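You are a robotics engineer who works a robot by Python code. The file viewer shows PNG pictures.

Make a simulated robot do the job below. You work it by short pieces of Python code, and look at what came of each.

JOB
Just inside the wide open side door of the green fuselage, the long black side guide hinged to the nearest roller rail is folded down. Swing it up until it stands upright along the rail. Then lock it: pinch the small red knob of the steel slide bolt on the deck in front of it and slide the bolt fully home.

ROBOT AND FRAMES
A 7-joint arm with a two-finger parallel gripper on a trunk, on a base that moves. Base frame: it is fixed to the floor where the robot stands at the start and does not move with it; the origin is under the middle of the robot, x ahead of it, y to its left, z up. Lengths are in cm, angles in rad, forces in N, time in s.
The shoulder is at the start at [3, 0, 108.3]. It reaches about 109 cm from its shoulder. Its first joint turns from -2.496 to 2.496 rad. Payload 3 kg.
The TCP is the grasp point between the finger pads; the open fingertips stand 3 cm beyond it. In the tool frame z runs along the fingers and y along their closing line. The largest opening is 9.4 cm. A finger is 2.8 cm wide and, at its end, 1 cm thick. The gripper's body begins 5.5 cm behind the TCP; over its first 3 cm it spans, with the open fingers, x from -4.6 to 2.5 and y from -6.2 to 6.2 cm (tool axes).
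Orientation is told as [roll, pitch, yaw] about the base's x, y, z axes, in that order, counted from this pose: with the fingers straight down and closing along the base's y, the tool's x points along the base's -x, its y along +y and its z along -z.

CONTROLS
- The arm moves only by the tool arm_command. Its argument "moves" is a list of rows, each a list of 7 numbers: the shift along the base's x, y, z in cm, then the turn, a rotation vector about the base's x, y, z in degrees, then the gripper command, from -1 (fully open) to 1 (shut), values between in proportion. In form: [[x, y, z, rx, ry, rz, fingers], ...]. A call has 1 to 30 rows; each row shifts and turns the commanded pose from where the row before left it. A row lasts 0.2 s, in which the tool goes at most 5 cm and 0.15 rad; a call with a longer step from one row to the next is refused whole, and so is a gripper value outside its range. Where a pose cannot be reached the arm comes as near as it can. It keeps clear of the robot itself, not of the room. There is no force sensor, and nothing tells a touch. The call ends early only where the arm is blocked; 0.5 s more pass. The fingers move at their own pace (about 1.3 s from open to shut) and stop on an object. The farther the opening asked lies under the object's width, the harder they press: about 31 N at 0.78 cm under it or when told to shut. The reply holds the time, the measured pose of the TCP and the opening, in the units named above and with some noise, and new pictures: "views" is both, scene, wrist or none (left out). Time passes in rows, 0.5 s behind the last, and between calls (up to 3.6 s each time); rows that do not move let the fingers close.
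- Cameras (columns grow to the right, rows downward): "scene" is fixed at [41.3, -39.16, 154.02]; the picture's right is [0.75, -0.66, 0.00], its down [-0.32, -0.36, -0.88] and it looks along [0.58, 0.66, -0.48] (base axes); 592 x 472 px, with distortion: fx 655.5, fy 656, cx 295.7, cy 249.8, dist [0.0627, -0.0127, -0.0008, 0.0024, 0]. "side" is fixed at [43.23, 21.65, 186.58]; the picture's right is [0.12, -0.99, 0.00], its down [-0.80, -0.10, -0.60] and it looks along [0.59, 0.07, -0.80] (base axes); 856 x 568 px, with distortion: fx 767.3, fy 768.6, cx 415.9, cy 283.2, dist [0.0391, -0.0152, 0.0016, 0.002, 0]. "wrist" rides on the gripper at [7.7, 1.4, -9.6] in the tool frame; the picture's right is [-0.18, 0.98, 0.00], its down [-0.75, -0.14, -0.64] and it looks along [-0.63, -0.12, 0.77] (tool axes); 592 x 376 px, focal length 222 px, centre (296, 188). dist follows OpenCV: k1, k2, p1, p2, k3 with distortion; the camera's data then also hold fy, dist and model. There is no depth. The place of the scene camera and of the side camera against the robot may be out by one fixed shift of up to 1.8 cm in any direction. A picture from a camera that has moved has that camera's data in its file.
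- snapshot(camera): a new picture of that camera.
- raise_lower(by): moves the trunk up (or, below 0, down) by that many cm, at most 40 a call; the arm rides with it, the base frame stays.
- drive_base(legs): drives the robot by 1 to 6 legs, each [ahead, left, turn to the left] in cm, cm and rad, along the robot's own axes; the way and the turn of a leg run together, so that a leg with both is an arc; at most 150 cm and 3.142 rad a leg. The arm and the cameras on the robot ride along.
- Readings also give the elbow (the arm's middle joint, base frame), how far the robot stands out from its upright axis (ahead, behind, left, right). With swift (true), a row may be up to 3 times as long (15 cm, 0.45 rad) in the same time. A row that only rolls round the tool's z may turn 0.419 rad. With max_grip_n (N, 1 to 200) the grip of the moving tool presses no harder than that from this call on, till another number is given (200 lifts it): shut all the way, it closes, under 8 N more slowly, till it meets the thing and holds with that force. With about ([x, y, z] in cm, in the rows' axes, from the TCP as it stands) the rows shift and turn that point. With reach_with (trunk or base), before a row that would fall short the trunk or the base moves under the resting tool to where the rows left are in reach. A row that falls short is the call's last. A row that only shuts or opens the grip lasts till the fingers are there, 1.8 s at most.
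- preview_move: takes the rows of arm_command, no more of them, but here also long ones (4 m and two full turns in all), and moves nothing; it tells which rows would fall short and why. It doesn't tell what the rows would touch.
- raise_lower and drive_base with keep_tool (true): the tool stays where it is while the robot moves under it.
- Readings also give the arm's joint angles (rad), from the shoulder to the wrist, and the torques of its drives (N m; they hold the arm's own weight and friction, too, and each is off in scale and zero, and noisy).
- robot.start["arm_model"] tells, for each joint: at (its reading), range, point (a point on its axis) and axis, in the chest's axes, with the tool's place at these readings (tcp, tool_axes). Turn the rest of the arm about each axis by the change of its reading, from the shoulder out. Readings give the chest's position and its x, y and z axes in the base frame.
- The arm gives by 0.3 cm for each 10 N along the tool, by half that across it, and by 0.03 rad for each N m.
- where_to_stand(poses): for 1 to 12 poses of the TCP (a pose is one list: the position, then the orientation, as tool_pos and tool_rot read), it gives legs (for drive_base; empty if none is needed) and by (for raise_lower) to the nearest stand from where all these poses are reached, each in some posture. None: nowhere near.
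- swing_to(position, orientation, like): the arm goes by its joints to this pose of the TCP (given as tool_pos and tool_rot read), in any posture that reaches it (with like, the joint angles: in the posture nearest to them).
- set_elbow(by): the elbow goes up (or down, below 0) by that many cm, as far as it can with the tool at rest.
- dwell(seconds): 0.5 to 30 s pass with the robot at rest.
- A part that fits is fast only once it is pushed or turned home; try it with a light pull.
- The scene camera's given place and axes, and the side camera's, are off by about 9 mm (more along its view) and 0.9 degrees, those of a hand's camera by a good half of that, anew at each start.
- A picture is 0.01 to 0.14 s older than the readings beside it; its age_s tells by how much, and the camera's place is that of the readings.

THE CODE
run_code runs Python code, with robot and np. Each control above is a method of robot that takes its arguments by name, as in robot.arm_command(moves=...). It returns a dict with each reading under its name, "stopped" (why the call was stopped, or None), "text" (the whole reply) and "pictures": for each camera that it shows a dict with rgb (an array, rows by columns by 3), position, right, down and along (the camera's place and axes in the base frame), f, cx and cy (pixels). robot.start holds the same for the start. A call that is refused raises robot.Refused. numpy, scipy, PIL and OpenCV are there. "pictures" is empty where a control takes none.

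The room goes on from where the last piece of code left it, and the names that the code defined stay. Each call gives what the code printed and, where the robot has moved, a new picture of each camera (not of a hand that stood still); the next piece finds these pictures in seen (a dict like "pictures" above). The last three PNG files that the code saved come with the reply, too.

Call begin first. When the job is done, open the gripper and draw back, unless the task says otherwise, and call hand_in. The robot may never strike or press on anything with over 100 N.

Request:
begin()

```text
The code runs in /workdir/runs/start0.
clock: 0.0
tool_pos: [26.51, 40.19, 105.68]
tool_rot: [-0.002, 0.001, 0.0]
opening: 9.4
joint angles: [-1.002, 0.187, -0.058, 0.475, 0.155, 0.227, 0.942]
joint torques: [0.16, -15.06, -0.69, -2.29, 0.47, 0.15, 0.33]
elbow: [19.12, 29.28, 148.43]
trunk travel left (down, up): [-17.5, 21.5]
robot x, y, heading: [0.15, -0.14, -0.002]
stands out: [33.0, 29.3, 46.8, 25.3]
chest position: [0.09, 0.29, 116.68]
chest axes: [[1.0, 0.0, -0.0012], [0.0, 1.0, -0.0032], [0.0012, 0.0032, 1.0]]
at 0 s; pictures: scene, wrist, side
```

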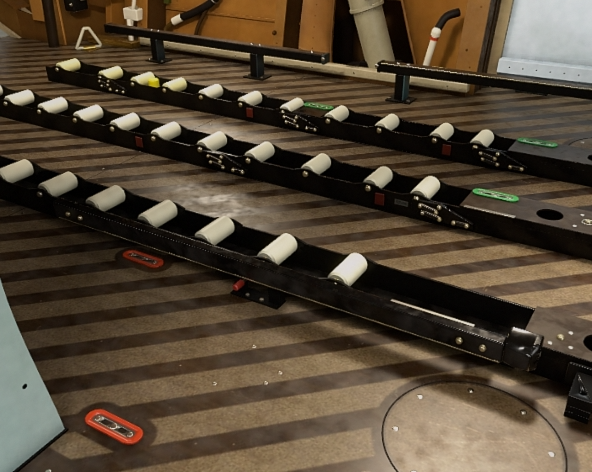

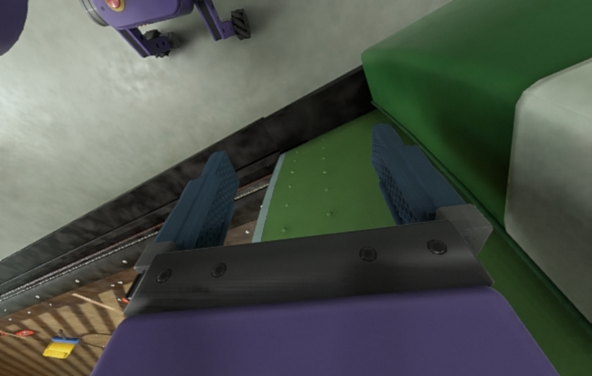

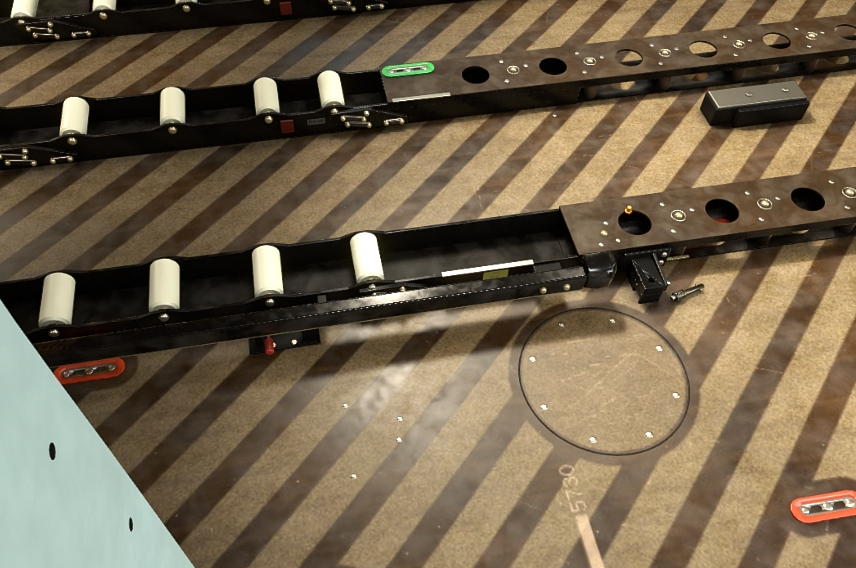

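```python
from PIL import Image
import cv2
print(robot.start.keys())
print(robot.start['arm_model'])
P=robot.start['pictures']
for k,v in P.items():
    print(k,{a:(b if a!='rgb' else b.shape) for a,b in v.items()})
def crop(p,box,s,name,gamma=1.0):
    im=p['rgb'] if isinstance(p,dict) else p
    x0,y0,x1,y1=box
    c=im[y0:y1,x0:x1].astype(np.float32)/255
    c=(c**gamma*255).astype(np.uint8)
    c=cv2.resize(c,None,fx=s,fy=s,interpolation=cv2.INTER_CUBIC)
    Image.fromarray(c).save(name)
crop(P['scene'],(30,170,330,350),4,'a.png',0.6)
crop(P['side'],(150,230,450,400),4,'b.png',0.6)
crop(P['side'],(420,180,720,350),4,'c.png',0.6)
```

```text
dict_keys(['stopped', 'text', 'clock', 'tool_pos', 'tool_rot', 'opening', 'joint angles', 'joint torques', 'elbow', 'trunk travel left (down, up)', 'robot x, y, heading', 'stands out', 'chest position', 'chest axes', 'pictures', 'arm_model'])
{'at': [-1.00217, 0.18675, -0.05707, 0.47543, 0.15516, 0.22689, 0.94213], 'range': [[-2.46091, 2.46091], [-0.41888, 0.64577], [-0.62832, 0.62832], [-0.29671, 0.64577], [-2.86234, 2.86234], [-0.68068, 0.68068], [-3.00197, 3.00197]], 'point': [[2.87, -0.35, -8.41], [4.86, 2.74, 13.15], [8.42, 9.02, 24.72], [18.8, 29.02, 31.6], [21.33, 32.52, 26.32], [26.27, 39.38, 8.86], [26.28, 39.41, 2.86]], 'axis': [[0.0012, 0.0032, -1.0], [-2.528, 1.6153, 0.0021], [0.9135, 1.431, -1.0573], [-3.4786, 1.9371, -0.3838], [0.3712, 0.5132, -0.7738], [-2.4266, 1.764, 0.006], [0.0014, 0.0054, -1.0]], 'slides': [False, False, False, False, False, False, False], 'tcp': [26.3, 39.48, -10.64], 'tool_axes': [[-1.0, -0.0001, -0.0014], [-0.0001, 1.0, 0.0054], [0.0014, 0.0054, -1.0]]}
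scene {'position': array([ 41.3 , -39.16, 154.02]), 'right': array([ 0.7514, -0.6599,  0.    ]), 'down': array([-0.3192, -0.3635, -0.8752]), 'along': array([ 0.5775,  0.6576, -0.4837]), 'f': 655.5, 'cx': 295.7, 'cy': 249.8, 'fy': 656.0, 'dist': array([ 0.0627, -0.0127, -0.0008,  0.0024,  0.    ]), 'model': 'radial', 'age_s': 0.015, 'rgb': (472, 592, 3)}
wrist {'position': array([ 18.86,  41.63, 115.18]), 'right': array([ 1.833e-01,  9.830e-01, -7.000e-04]), 'down': array([ 0.7539, -0.1401,  0.6419]), 'along': array([ 0.6308, -0.1182, -0.7668]), 'f': 221.7, 'cx': 296.0, 'cy': 188.0, 'age_s': 0.03, 'rgb': (376, 592, 3)}
side {'position': array([ 43.23,  21.65, 186.58]), 'right': array([ 0.1207, -0.9927,  0.    ]), 'down': array([-0.7958, -0.0967, -0.5978]), 'along': array([ 0.5935,  0.0721, -0.8016]), 'f': 767.3, 'cx': 415.9, 'cy': 283.2, 'fy': 768.6, 'dist': array([ 0.0391, -0.0152,  0.0016,  0.002 ,  0.    ]), 'model': 'radial', 'age_s': 0.043, 'rgb': (568, 856, 3)}
at 0 s; pictures: a.png, b.png, c.png
```

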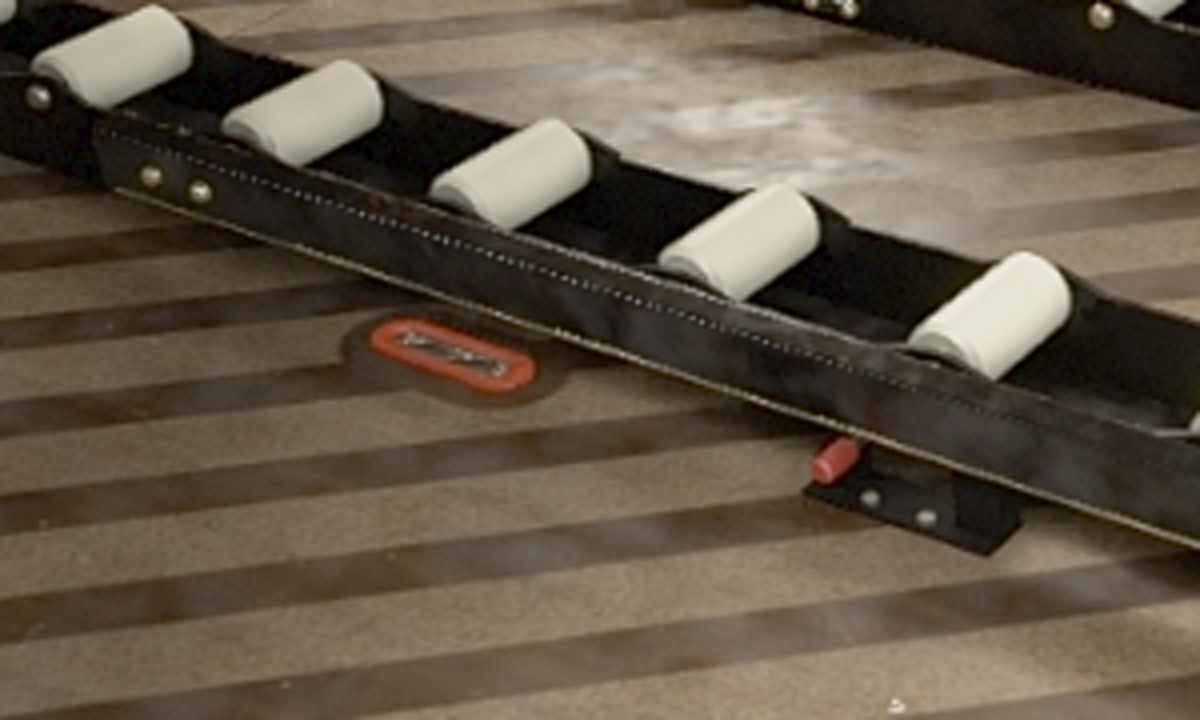

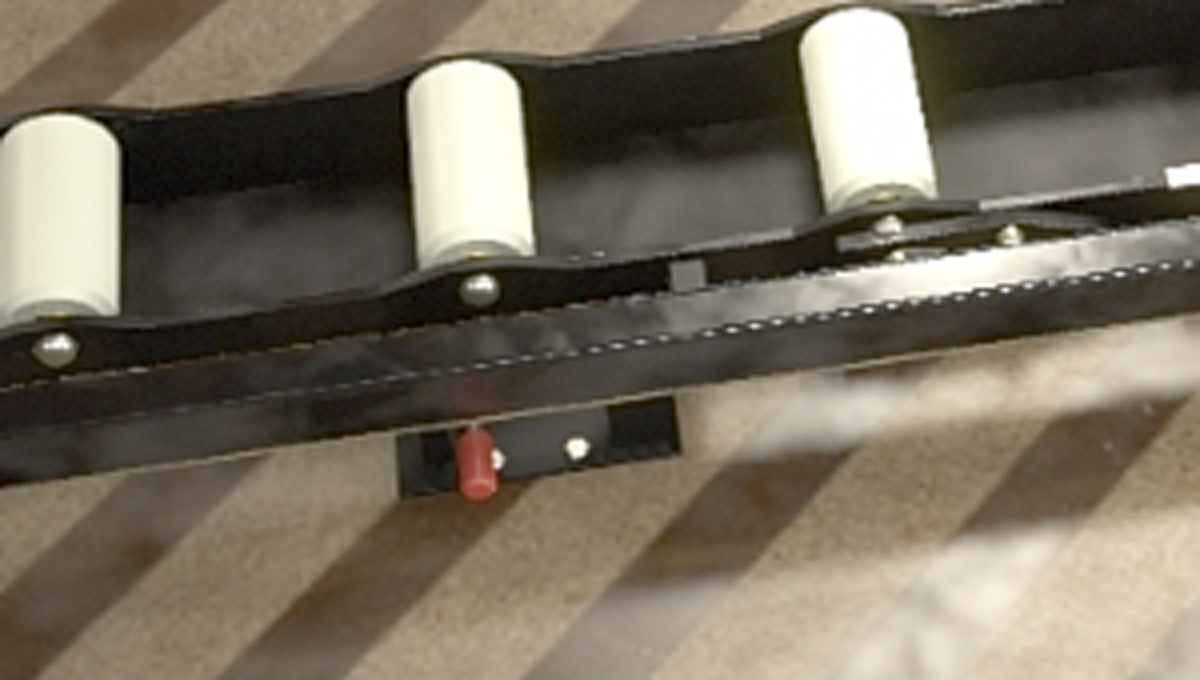

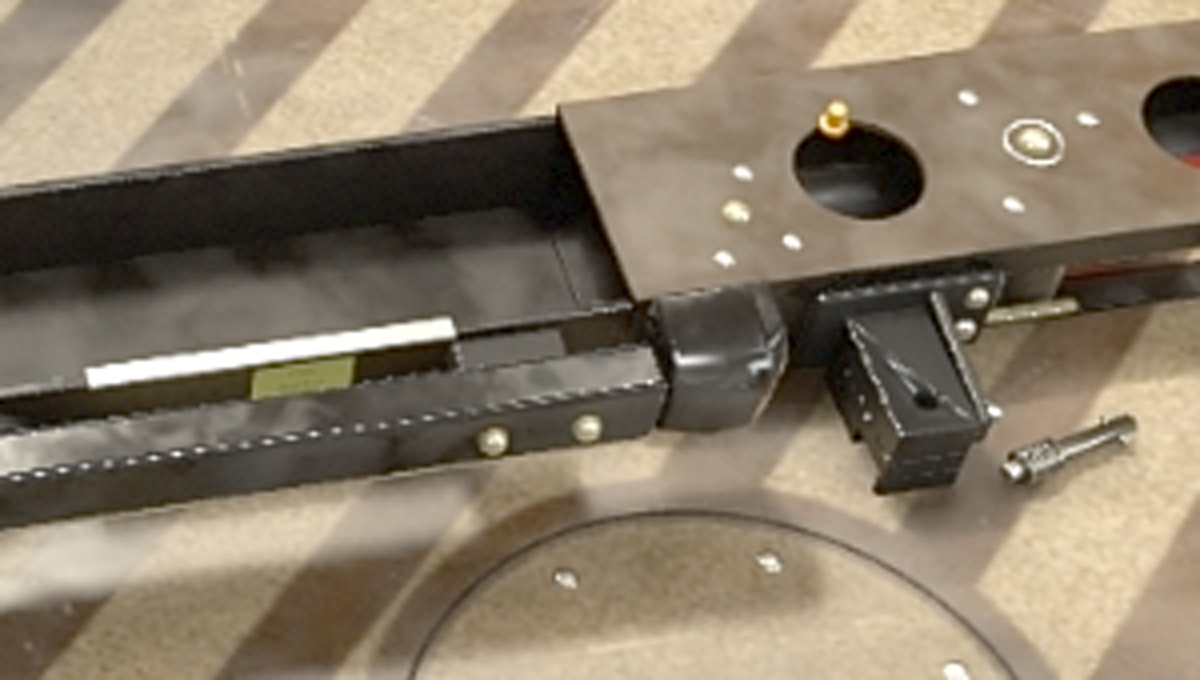

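```python
def ray(p,u,v):
    fx=p['f'];fy=p.get('fy',fx)
    if 'dist' in p and p['dist'] is not None:
        K=np.array([[fx,0,p['cx']],[0,fy,p['cy']],[0,0,1]])
        x,y=cv2.undistortPoints(np.array([[[u,v]]],float),K,np.array(p['dist'],float))[0,0]
    else:
        x=(u-p['cx'])/fx;y=(v-p['cy'])/fy
    d=np.array(p['along'])+x*np.array(p['right'])+y*np.array(p['down'])
    return np.array(p['position'],float),d/np.linalg.norm(d)
def tri(*obs):
    A=np.zeros((3,3));b=np.zeros(3);R=[]
    for p,u,v in obs:
        o,d=ray(p,u,v);M=np.eye(3)-np.outer(d,d);A+=M;b+=M@o;R.append((o,M))
    X=np.linalg.solve(A,b)
    return X.round(2),[round(float(np.linalg.norm(M@(X-o))),2) for o,M in R]
def onz(p,u,v,z):
    o,d=ray(p,u,v);return (o+d*(z-o[2])/d[2]).round(2)
def proj(p,X):
    X=np.atleast_2d(np.array(X,float))-np.array(p['position'])
    c=np.stack([X@np.array(p['right']),X@np.array(p['down']),X@np.array(p['along'])],1)
    fx=p['f'];fy=p.get('fy',fx)
    K=np.array([[fx,0,p['cx']],[0,fy,p['cy']],[0,0,1]])
    D=np.array(p['dist'],float) if 'dist' in p else np.zeros(5)
    return cv2.projectPoints(c,np.zeros(3),np.zeros(3),K,D)[0][:,0,:]
S=P['scene'];D=P['side']
crop(S,(380,270,592,430),5,'a.png',0.6)
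pairs={'knob end':((30+822/4,170+470/4),(150+480/4,230+488/4)),
'screwL':((30+869/4,170+497/4),(150+496/4,230+459/4)),
'screwR':((30+926/4,170+517/4),(150+576/4,230+448/4)),
'plate FL':((30+805/4,170+491/4),(150+400/4,230+498/4)),
'plate FR':((30+990/4,170+555/4),(150+681/4,230+453/4)),
'rivet1':((459,340),(543.3,290)),'rivet2':((482,347),(566.7,287)),
'deck1':((254,346),(345,405)),'deck2':((268,371),(400,419)),'deck3':((266,383),(399,440)),'deck4':((215,383),(353,476)),
'hatch':((471,392),(612,321)),'hatch2':((395,428),(544,407)),
}
for k,(a,b) in pairs.items(): print(k,tri((S,*a),(D,*b)))
```

```text
knob end (array([104.08,  51.65,  84.28]), [0.99, 0.99])
screwL (array([107.4 ,  52.31,  80.98]), [0.96, 0.96])
screwR (array([108.57,  49.25,  80.7 ]), [1.05, 1.05])
plate FL (array([105.8 ,  55.95,  80.16]), [1.13, 1.13])
plate FR (array([109.2 ,  45.03,  80.22]), [1.1, 1.1])
rivet1 (array([118.94,   9.72,  87.6 ]), [1.13, 1.13])
rivet2 (array([119.88,   6.  ,  87.81]), [1.17, 1.17])
deck1 (array([98.73, 39.14, 79.75]), [1.0, 1.0])
deck2 (array([95.74, 30.36, 81.46]), [0.26, 0.26])
deck3 (array([94.12, 30.03, 79.41]), [1.04, 1.04])
deck4 (array([87.75, 36.04, 79.19]), [1.03, 1.03])
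hatch (array([111.23,   0.19,  88.71]), [0.82, 0.82])
hatch2 (array([102.25,   8.31,  79.77]), [1.11, 1.11])
at 0 s; pictures: a.png
```

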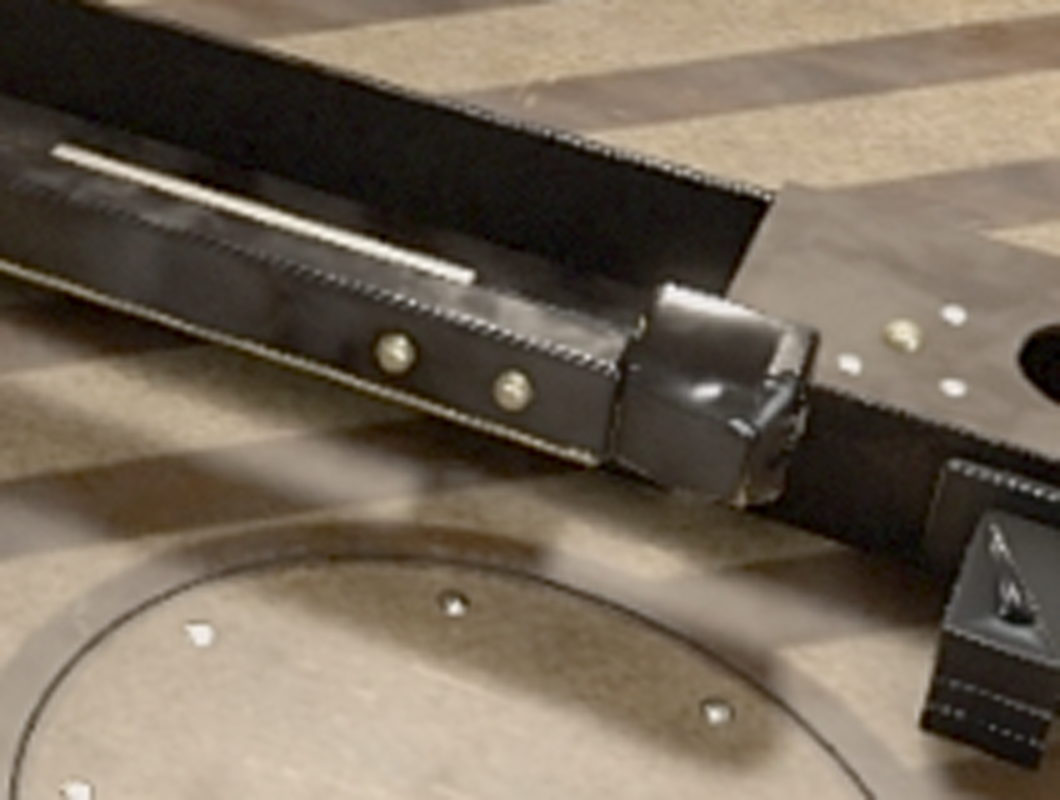

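```python
W=P['wrist']
for uv in [(0,268),(130,195),(262,118),(361,66),(372,108),(282,153),(0,300),(60,350),(520,95),(505,225),(592,60)]:
    print(uv,onz(W,*uv,80),onz(W,*uv,70),onz(W,*uv,0))
im=np.rot90(W['rgb'],2).copy()
crop(im,(0,0,592,376),2,'a.png',0.7)
crop(S,(0,0,592,140),2,'b.png',0.6)
print(tri((S,66,430),(D,196,568)))
for uv in [(66,430),(0,278),(20,472)]:print(onz(S,*uv,80))
for uv in [(196,568),(0,303)]:print(onz(D,*uv,80))
```

```text
(0, 268) [ 62.2  -55.91  80.  ] [ 74.52 -83.63  70.  ] [ 160.75 -277.71    0.  ]
(130, 195) [43.26  1.14 80.  ] [ 50.19 -10.37  70.  ] [ 98.74 -90.94   0.  ]
(262, 118) [32.09 33.47 80.  ] [35.86 31.16 70.  ] [62.19 14.93  0.  ]
(361, 66) [27.33 49.39 80.  ] [29.74 51.6  70.  ] [46.59 67.04  0.  ]
(372, 108) [33.71 51.12 80.  ] [37.93 53.81 70.  ] [67.48 72.69 -0.  ]
(282, 153) [39.13 35.22 80.  ] [44.89 33.4  70.  ] [85.23 20.65  0.  ]
(0, 300) [ 79.96 -77.98  80.  ] [  97.33 -111.98   70.  ] [ 218.9  -349.99    0.  ]
(60, 350) [ 135.72 -108.44   80.  ] [ 168.93 -151.1    70.  ] [ 401.45 -449.71    0.  ]
(520, 95) [35.82 73.31 80.  ] [40.64 82.32 70.  ] [ 74.38 145.37   0.  ]
(505, 225) [68.38 83.46 80.  ] [82.45 95.35 70.  ] [180.98 178.57   0.  ]
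(592, 60) [32.47 81.04 80.  ] [36.33 92.24 70.  ] [ 63.41 170.65   0.  ]
(array([72.75, 60.14, 63.47]), [2.56, 2.56])
[64.83 41.63 80.  ]
[73.67 93.96 80.  ]
[56.44 38.11 80.  ]
[71.07 54.98 80.  ]
[109.6  100.49  80.  ]
at 0 s; pictures: a.png, b.png
```

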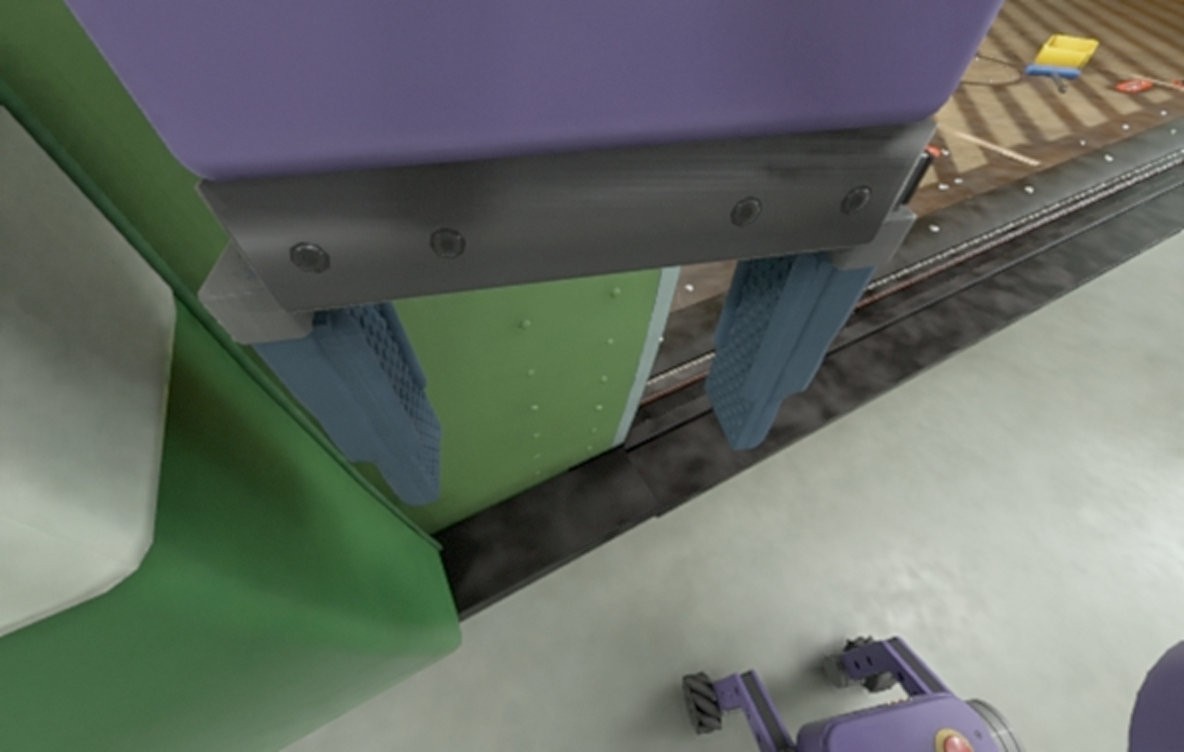

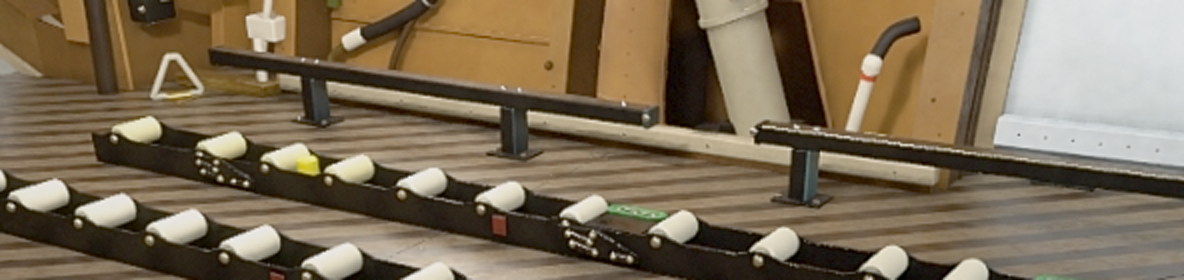

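```python
from scipy.spatial.transform import Rotation as Rot
R0=np.diag([-1.,1,-1])
def rpy2R(r): return Rot.from_euler('xyz',r).as_matrix()@R0
def R2rpy(R): return Rot.from_matrix(R@R0.T).as_euler('xyz')
a=np.radians(17);N=np.array([np.cos(a),np.sin(a),0]);T=np.array([-np.sin(a),np.cos(a),0]);Z=np.array([0,0,1.])
def F(n,t,z): return n*N+t*T+z*Z
def toF(X): X=np.array(X);return np.array([X@N,X@T,X@Z]).round(2)
def onpl(p,u,v,nv,c):
    o,d=ray(p,u,v);return o+d*(c-o@nv)/(d@nv)
for uv in [(282,153),(268,195),(255,243)]: print(toF(onpl(W,*uv,T,21.5)))
for uv in [(66,430),(30,350),(0,278)]: print(toF(onpl(S,*uv,T,21.5)))
for uv in [(196,568),(100,440),(0,303)]: print(toF(onpl(D,*uv,T,21.5)))
last=robot.start; G=-1
def cur(): return np.array(last['tool_pos'],float),rpy2R(last['tool_rot'])
def rows_to(p0,Ra,p1,Rb,g,step=3.0,rstep=0.1):
    rv=Rot.from_matrix(Rb@Ra.T).as_rotvec();d=np.array(p1)-p0
    n=int(max(1,np.ceil(np.linalg.norm(d)/step),np.ceil(np.linalg.norm(rv)/rstep)))
    return [list(map(float,list(d/n)+list(np.degrees(rv/n))+[g]))]*n
def show(r):
    print('pos',r['tool_pos'],'F',toF(r['tool_pos']),'rot',r['tool_rot'],'open',r['opening'],'stopped',r['stopped'])
    print('  q',r['joint angles'],'tau',r['joint torques'],'elbow',toF(r['elbow']),'out',r['stands out'],'base',r['robot x, y, heading'],'trunk',r['trunk travel left (down, up)'])
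p0,Ra=cur()
rows=rows_to(p0,Ra,F(35,-12,112),Ra,-1)
print(robot.preview_move(moves=rows)['text'])
```

```text
[48.79 21.5  77.84]
[46.38 21.5  92.47]
[ 45.39  21.5  101.03]
[74.59 21.5  79.32]
[71.83 21.5  96.7 ]
[ 70.16  21.5  109.41]
[ 68.26  21.5  126.23]
[ 68.24  21.5  148.67]
[ 68.43  21.5  161.  ]
every row is in reach
at 0 s; pictures: scene, wrist, side
```

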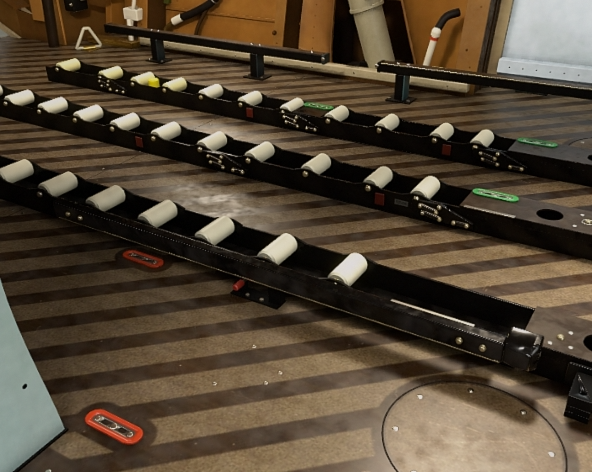

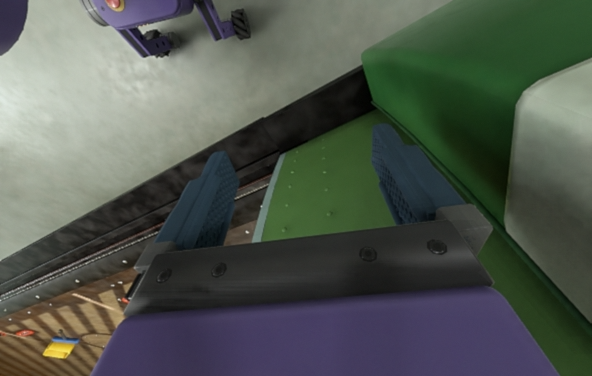

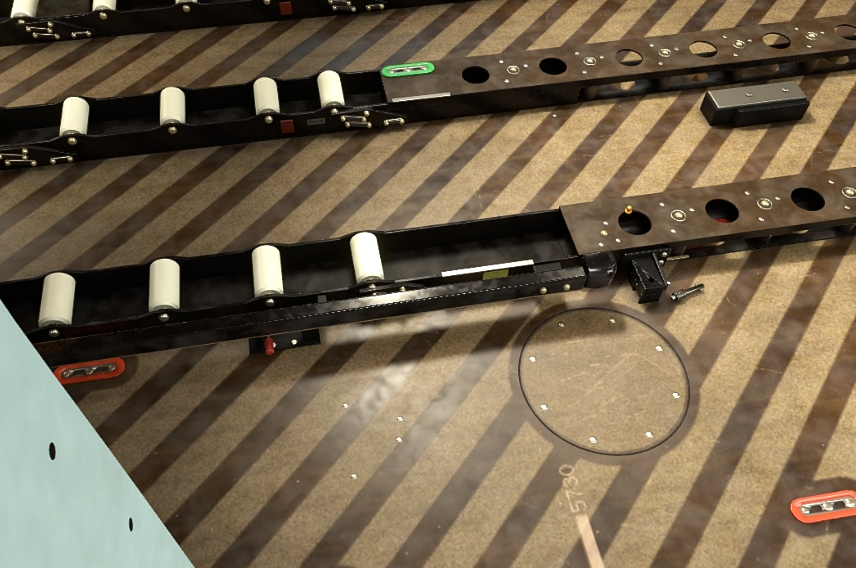

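```python
CMD=None
def go(p=None,R=None,g=None,step=3.0,rstep=0.1,views=None,quiet=False,**kw):
    global last,G,CMD
    p0,Ra=CMD if CMD is not None else cur()
    if g is not None:G=g
    p=p0 if p is None else np.array(p,float);R=Ra if R is None else R
    rows=rows_to(p0,Ra,p,R,G,step,rstep)
    ok=True
    for i in range(0,len(rows),30):
        k=dict(kw)
        if views and i+30>=len(rows):k['views']=views
        last=robot.arm_command(moves=rows[i:i+30],**k)
        if last['stopped']: ok=False;print(last['text']);break
    CMD=(p,R) if ok else None
    if not quiet or not ok: show(last)
    return ok
go(F(33,27,107))
go(F(34,-10,112))
print(last['text'])
```

```text
pos [23.54, 35.4, 107.12] F [ 32.86  26.97 107.12] rot [-0.002, 0.001, 0.0] open 9.4 stopped None
  q [-1.023, 0.138, -0.049, 0.536, 0.162, 0.197, 0.927] tau [0.32, -12.64, -0.84, -2.13, 0.43, 0.08, 0.35] elbow [ 23.42  20.   150.55] out [30.0, 29.3, 42.0, 25.3] base [0.15, -0.14, -0.002] trunk [-17.5, 21.5]
pos [35.32, 0.34, 111.97] F [ 33.88 -10.   111.97] rot [-0.002, 0.001, 0.0] open 9.4 stopped None
  q [-0.019, 0.038, 0.089, 0.602, -0.302, 0.213, 0.243] tau [-0.4, -9.61, -1.64, -2.6, 0.48, 0.27, 0.39] elbow [ 21.89  -9.55 155.11] out [41.3, 29.2, 26.8, 25.4] base [0.15, -0.13, -0.002] trunk [-17.5, 21.5]
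clock: 5.2
tool_pos: [35.32, 0.34, 111.97]
tool_rot: [-0.002, 0.001, 0.0]
opening: 9.4
joint angles: [-0.019, 0.038, 0.089, 0.602, -0.302, 0.213, 0.243]
joint torques: [-0.4, -9.61, -1.64, -2.6, 0.48, 0.27, 0.39]
elbow: [23.73, -2.73, 155.11]
joints allow a turn about the tool's z of: [3.84, -3.84]
trunk travel left (down, up): [-17.5, 21.5]
robot x, y, heading: [0.15, -0.13, -0.002]
stands out: [41.3, 29.2, 26.8, 25.4]
chest position: [0.21, 0.06, 116.84]
chest axes: [[1.0, 0.0, -0.0014], [0.0, 1.0, -0.0005], [0.0014, 0.0005, 1.0]]
at 5 s; pictures: scene, wrist, side
```

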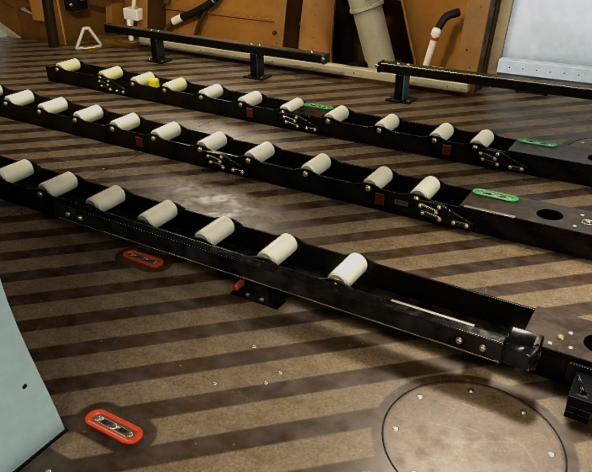

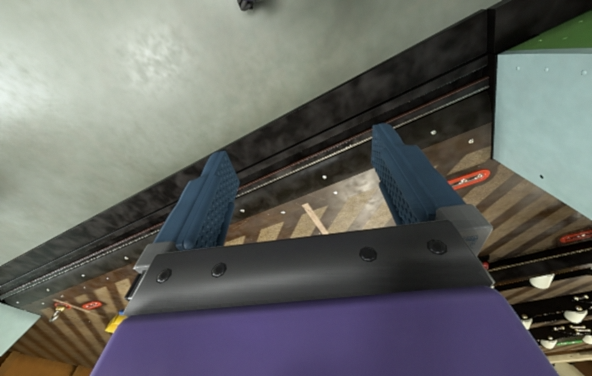

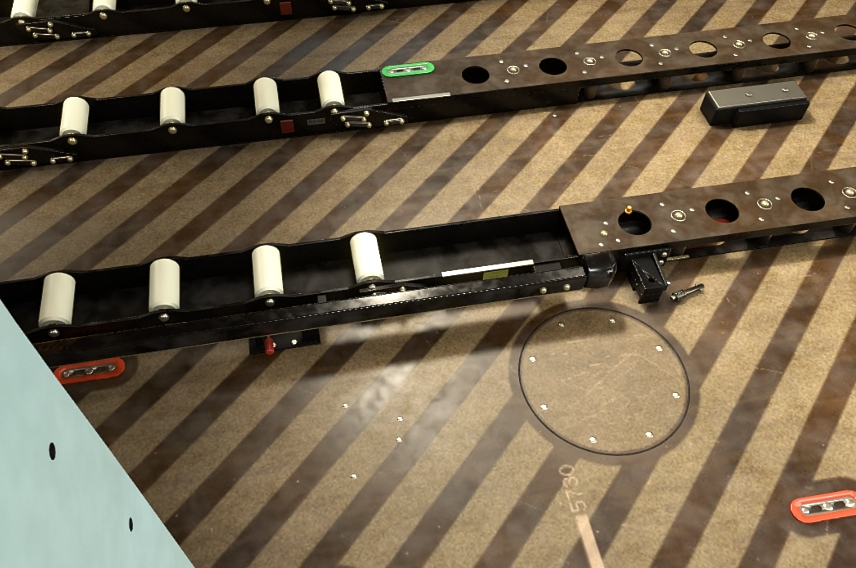

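```python
def Rtool(el,az=0,roll=0):
    # el: degrees below horizontal; az: left of N; roll about tool z (0 = camera below/behind)
    R=Rot.from_euler('z',a+np.radians(az)).as_matrix()@Rot.from_euler('y',-np.radians(90-el)).as_matrix()@R0
    return R@Rot.from_euler('z',np.radians(roll)).as_matrix()
def pose(p,R): return list(map(float,p))+list(map(float,R2rpy(R)))
for el in (15,30,45,60,90):
  for roll in (0,90,180):
    r=robot.where_to_stand(poses=[pose(F(115,19,85),Rtool(el,15,roll))])
    print(el,roll,{k:v for k,v in r.items() if k in('legs','by')}, r['text'][:150].replace('\n','|'))
```

```text
15 0 {'legs': [[22.5, 15.0, 0.0]], 'by': 0.0} legs: [[22.5, 15.0, 0.0]]|by: 0.0
15 90 {'legs': [[22.5, 15.0, 0.0]], 'by': 0.0} legs: [[22.5, 15.0, 0.0]]|by: 0.0
15 180 {'legs': [[22.5, 15.0, 0.0]], 'by': 0.0} legs: [[22.5, 15.0, 0.0]]|by: 0.0
30 0 {'legs': [[22.5, 15.0, 0.0]], 'by': 0.0} legs: [[22.5, 15.0, 0.0]]|by: 0.0
30 90 {'legs': [[22.5, 15.0, 0.0]], 'by': 0.0} legs: [[22.5, 15.0, 0.0]]|by: 0.0
30 180 {'legs': [[22.5, 15.0, 0.0]], 'by': 0.0} legs: [[22.5, 15.0, 0.0]]|by: 0.0
45 0 {'legs': [[30.0, 7.5, 0.0]], 'by': 0.0} legs: [[30.0, 7.5, 0.0]]|by: 0.0
45 90 {'legs': [[30.0, 7.5, 0.0]], 'by': 0.0} legs: [[30.0, 7.5, 0.0]]|by: 0.0
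45 180 {'legs': [[30.0, 7.5, 0.0]], 'by': 0.0} legs: [[30.0, 7.5, 0.0]]|by: 0.0
60 0 {'legs': [[30.0, 15.0, 0.0]], 'by': 0.0} legs: [[30.0, 15.0, 0.0]]|by: 0.0
60 90 {'legs': [[30.0, 15.0, 0.0]], 'by': 0.0} legs: [[30.0, 15.0, 0.0]]|by: 0.0
60 180 {'legs': [[30.0, 15.0, 0.0]], 'by': 0.0} legs: [[30.0, 15.0, 0.0]]|by: 0.0
90 0 {'legs': None, 'by': None} legs: None|by: None
90 90 {'legs': None, 'by': None} legs: None|by: None
90 180 {'legs': None, 'by': None} legs: None|by: None
at 5 s; pictures: scene, wrist, side
```

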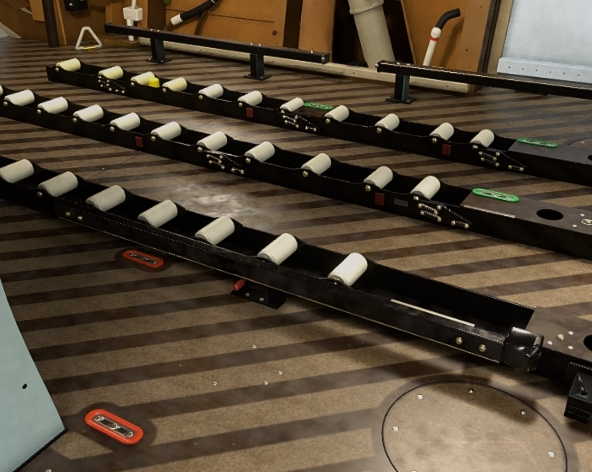

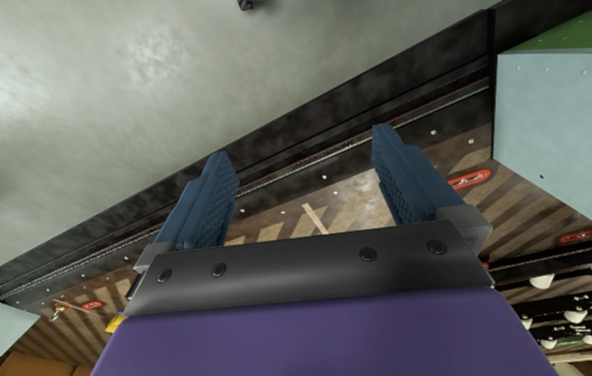

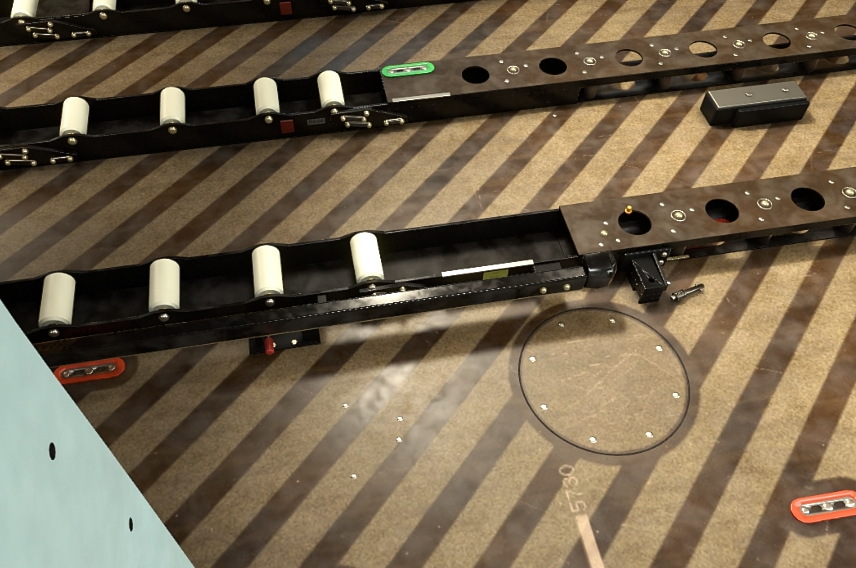

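```python
shots={}
def snap(name,cam='wrist'):
    r=robot.snapshot(camera=cam);shots[name]=r['pictures'][cam];return shots[name]
shots['w0']=W;shots['w1']=seen['wrist']
go(F(38,-12,116),rpy2R([0,0,np.radians(107)]),rstep=0.14)
crop(snap('w2'),(0,0,592,376),2,'a.png',0.7)
go(F(42,-12,116),rpy2R([0,0,np.radians(170)]),rstep=0.14)
crop(snap('w3'),(0,0,592,376),2,'b.png',0.7)
```

```text
pos [39.75, -0.4, 116.24] F [ 37.9  -12.   116.24] rot [0.002, -0.004, 1.864] open 9.4 stopped None
  q [-0.19, 0.024, 0.469, 0.525, -1.04, 0.4, -1.222] tau [-0.33, -8.74, -5.7, -1.61, 0.55, -0.13, 0.33] elbow [ 19.68 -18.58 151.39] out [46.6, 29.2, 26.8, 25.3] base [0.15, -0.14, -0.002] trunk [-17.5, 21.5]
pos [43.59, 0.69, 116.26] F [ 41.89 -12.08 116.26] rot [0.004, -0.006, 2.962] open 9.4 stopped None
  q [-0.347, 0.04, 0.529, 0.473, -1.114, 0.435, -2.323] tau [0.04, -10.67, -6.16, -1.75, 0.41, 0.24, 0.33] elbow [ 22.78 -19.19 150.1 ] out [53.7, 29.2, 26.8, 25.3] base [0.15, -0.14, -0.002] trunk [-17.5, 21.5]
at 12 s; pictures: scene, wrist, side, a.png, b.png
```

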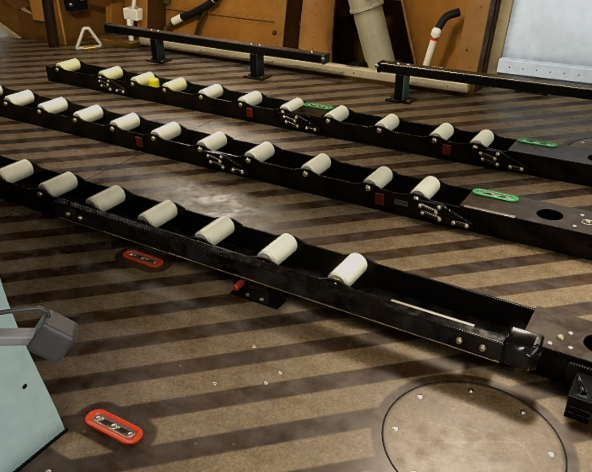

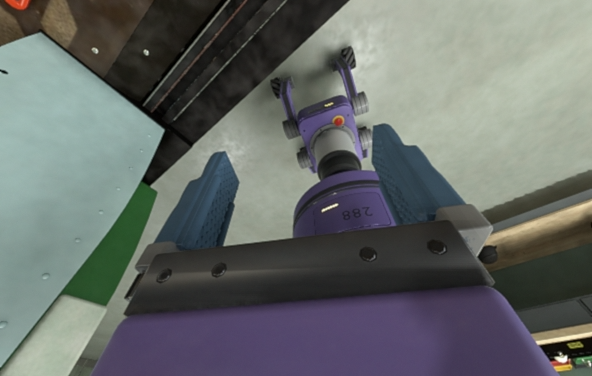

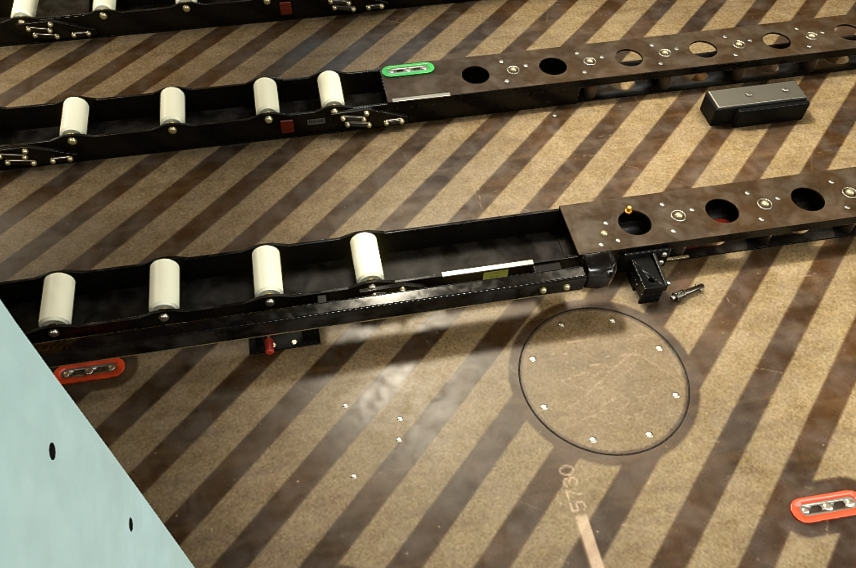

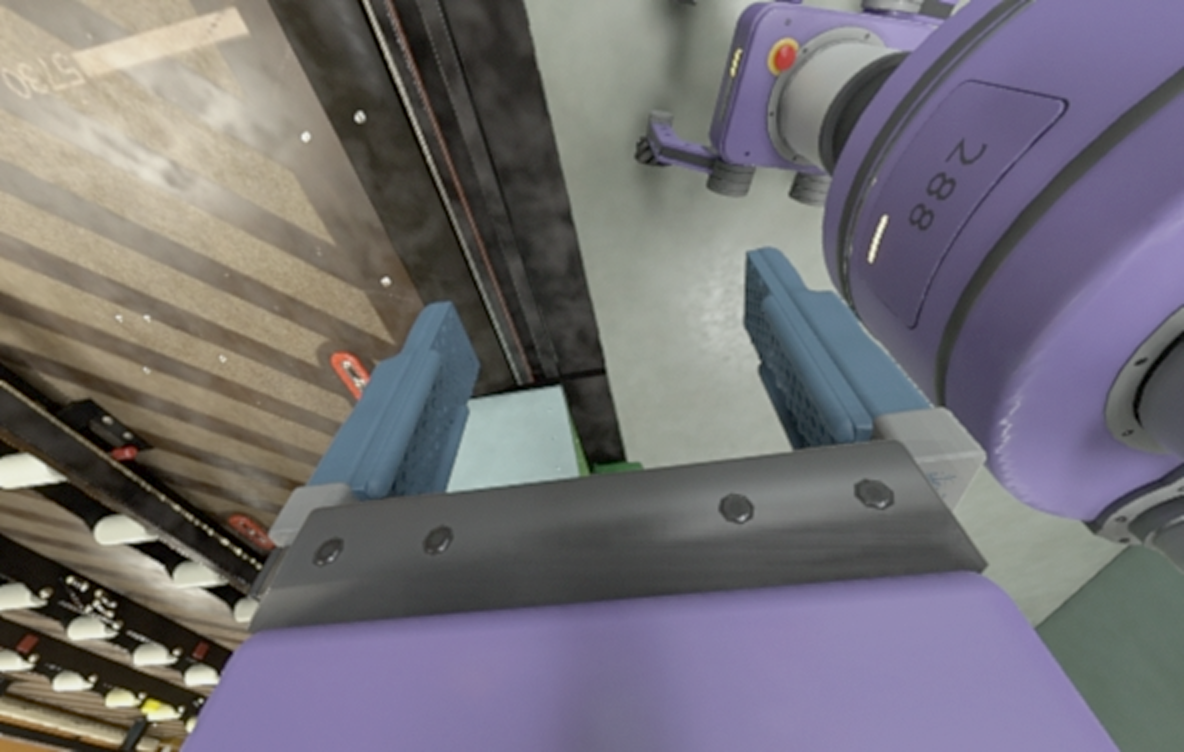

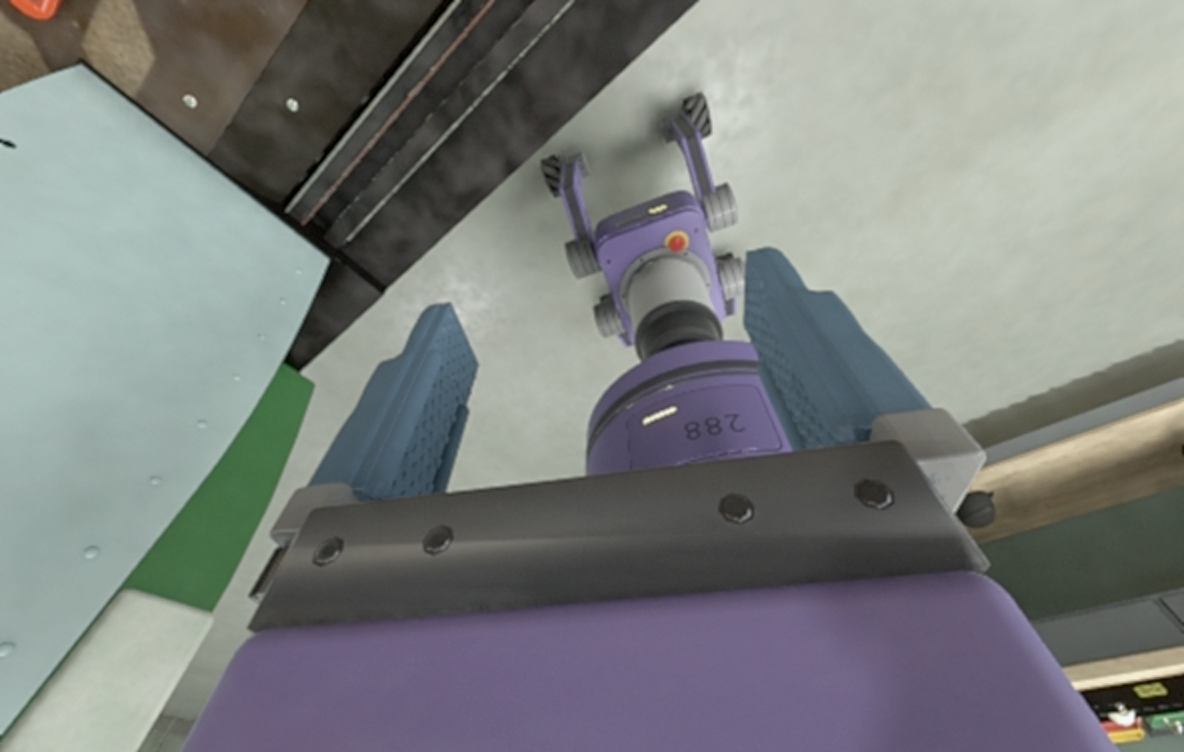

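```python
w0,w1,w2,w3=[shots[k] for k in('w0','w1','w2','w3')]
def tf(*o):
    X,e=tri(*o);return X,toF(X),e
print('sill notch',tf((w0,262,118),(w1,490,8),(w2,302,186),(w3,192,145.5)))
print('jamb outer',tf((w0,282,153),(w1,497,55),(w2,281,193),(w3,165,129.5)))
print('jamb inner',tf((w1,492,158),(w3,41,32)), tf((w1,492,158),(w3,41,32),(S,66,430)))
print('LED',tf((w2,439,119),(w3,330,207.5)))
print('288',tf((w2,470,93),(w3,357,213)))
print('estop',tf((w2,392,28),(w3,338,121)))
print('wheel',tf((w2,324,75),(w3,277,87)))
print('screw',tf((w2,193,140.5),(w3,95.5,50.5),(w1,470,141)))
for uv in [(411,120),(415,90),(440,45)]:
    print([toF(onz(w2,*uv,z)) for z in (80,90,100)])
print('sponson corner',tf((w0,361,66),(w3,157,191),(w2,320,232)))
crop(w1,(296,0,592,376),3,'a.png',0.6)
```

```text
sill notch (array([34.01, 32.49, 75.61]), array([42.02, 21.13, 75.61]), [0.25, 0.31, 0.4, 0.04])
jamb outer (array([40.46, 34.54, 77.52]), array([48.79, 21.2 , 77.52]), [0.25, 0.43, 0.34, 0.21])
jamb inner (array([62.8 , 40.86, 78.18]), array([72.  , 20.71, 78.18]), [0.17, 0.17]) (array([63.87, 41.96, 77.92]), array([73.35, 21.45, 77.92]), [0.93, 1.0, 1.83])
LED (array([16.88,  3.21, 92.5 ]), array([17.08, -1.87, 92.5 ]), [0.1, 0.1])
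288 (array([17.47, -1.82, 96.33]), array([16.17, -6.85, 96.33]), [0.1, 0.1])
estop (array([ 8.2 , -4.99, 35.97]), array([ 6.38, -7.17, 35.97]), [0.01, 0.01])
wheel (array([23.75, 17.74,  9.1 ]), array([27.9 , 10.02,  9.1 ]), [0.44, 0.44])
screw (array([55.04, 22.68, 87.8 ]), array([59.27,  5.6 , 87.8 ]), [8.48, 3.7, 6.26])
[array([15.63,  4.1 , 80.  ]), array([20.17, -1.1 , 90.  ]), array([ 24.71,  -6.29, 100.  ])]
[array([15.75, -2.19, 80.  ]), array([20.26, -6.02, 90.  ]), array([ 24.77,  -9.83, 100.  ])]
[array([12.6 , -9.26, 80.  ]), array([ 17.79, -11.54,  90.  ]), array([ 23.  , -13.82, 100.  ])]
sponson corner (array([26.78, 49.07, 79.06]), array([39.96, 39.1 , 79.06]), [0.89, 0.54, 0.64])
at 12 s; pictures: a.png
```

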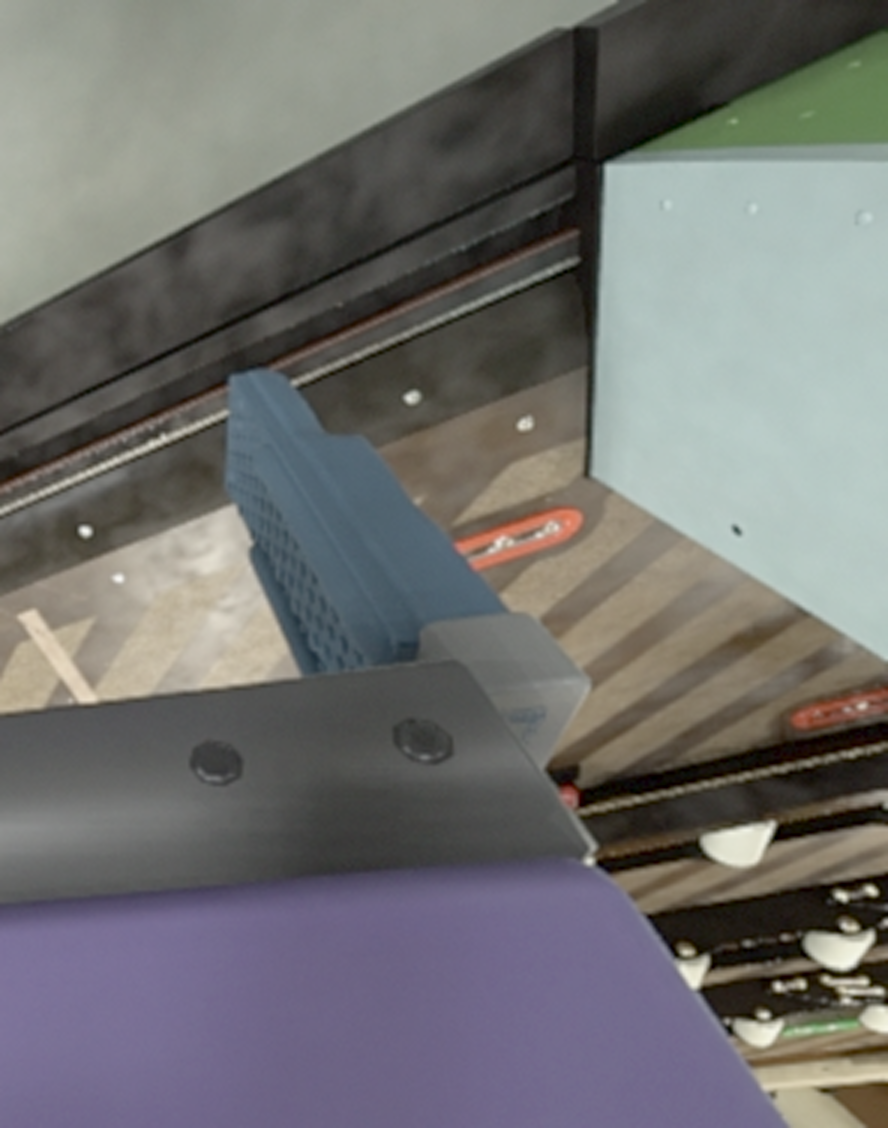

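```python
for r_ in (15,17,18):
    o,d=ray(w3,350,170); 
    s=np.linspace(0,100,1001);X=o+s[:,None]*d;i=np.argmax(np.hypot(X[:,0],X[:,1])<r_);print(r_,X[i])
p0,Ra=CMD
rows=rows_to(p0,Ra,F(62,-10,108),Rtool(35,0,180),-1)
r=robot.preview_move(moves=rows);print(r['text'])
```

```text
15 [14.64815754 -3.2261965  79.03648935]
17 [16.66853178 -3.15705331 81.64480435]
18 [17.70933063 -3.12143409 82.98848178]
every row is in reach
at 12 s; pictures: scene, wrist, side
```

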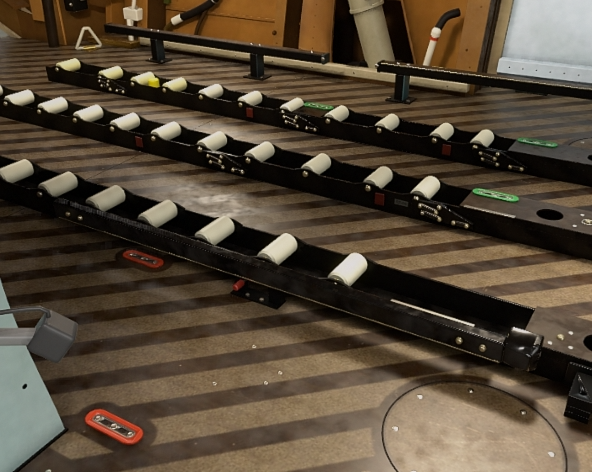

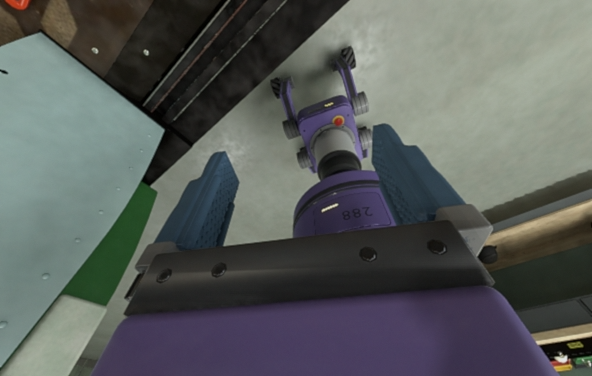

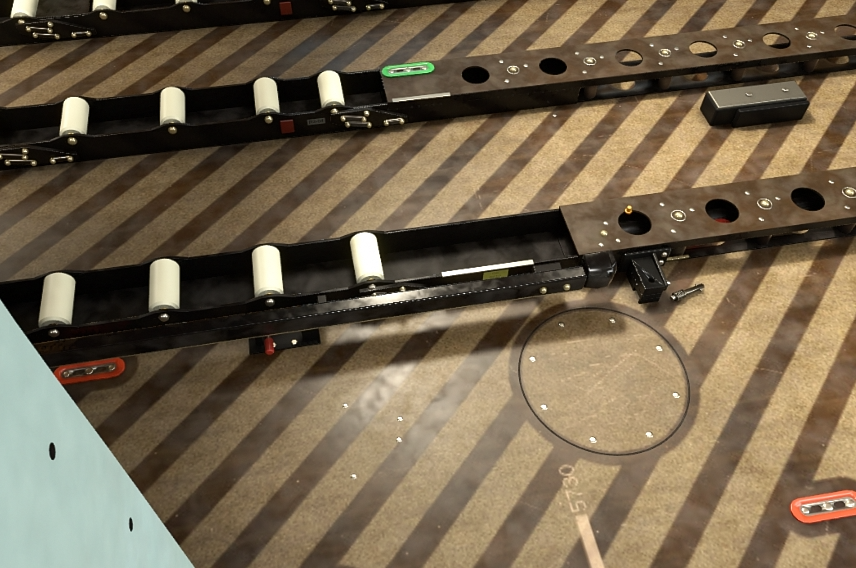

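```python
go(F(62,-10,108),Rtool(35,0,180))
print(last['text'])
_=snap('w4')
```

```text
pos [62.34, 8.57, 108.08] F [ 62.12 -10.03 108.08] rot [0.002, 0.956, -2.84] open 9.4 stopped None
  q [0.054, 0.187, -0.532, 0.576, -0.251, -0.319, -2.107] tau [-0.66, -13.87, 1.69, -1.02, 1.72, -0.13, 0.32] elbow [ 34.57   4.44 137.34] out [67.1, 29.2, 26.8, 25.3] base [0.15, -0.14, -0.002] trunk [-17.5, 21.5]
clock: 15.7
tool_pos: [62.34, 8.57, 108.08]
tool_rot: [0.002, 0.956, -2.84]
opening: 9.4
joint angles: [0.054, 0.187, -0.532, 0.576, -0.251, -0.319, -2.107]
joint torques: [-0.66, -13.87, 1.69, -1.02, 1.72, -0.13, 0.32]
elbow: [31.76, 14.35, 137.34]
joints allow a turn about the tool's z of: [6.283, -1.047]
trunk travel left (down, up): [-17.5, 21.5]
robot x, y, heading: [0.15, -0.14, -0.002]
stands out: [67.1, 29.2, 26.8, 25.3]
chest position: [0.27, 0.19, 116.75]
chest axes: [[1.0, 0.0, -0.0023], [0.0, 1.0, -0.0013], [0.0023, 0.0013, 1.0]]
at 16 s; pictures: scene, wrist, side
```

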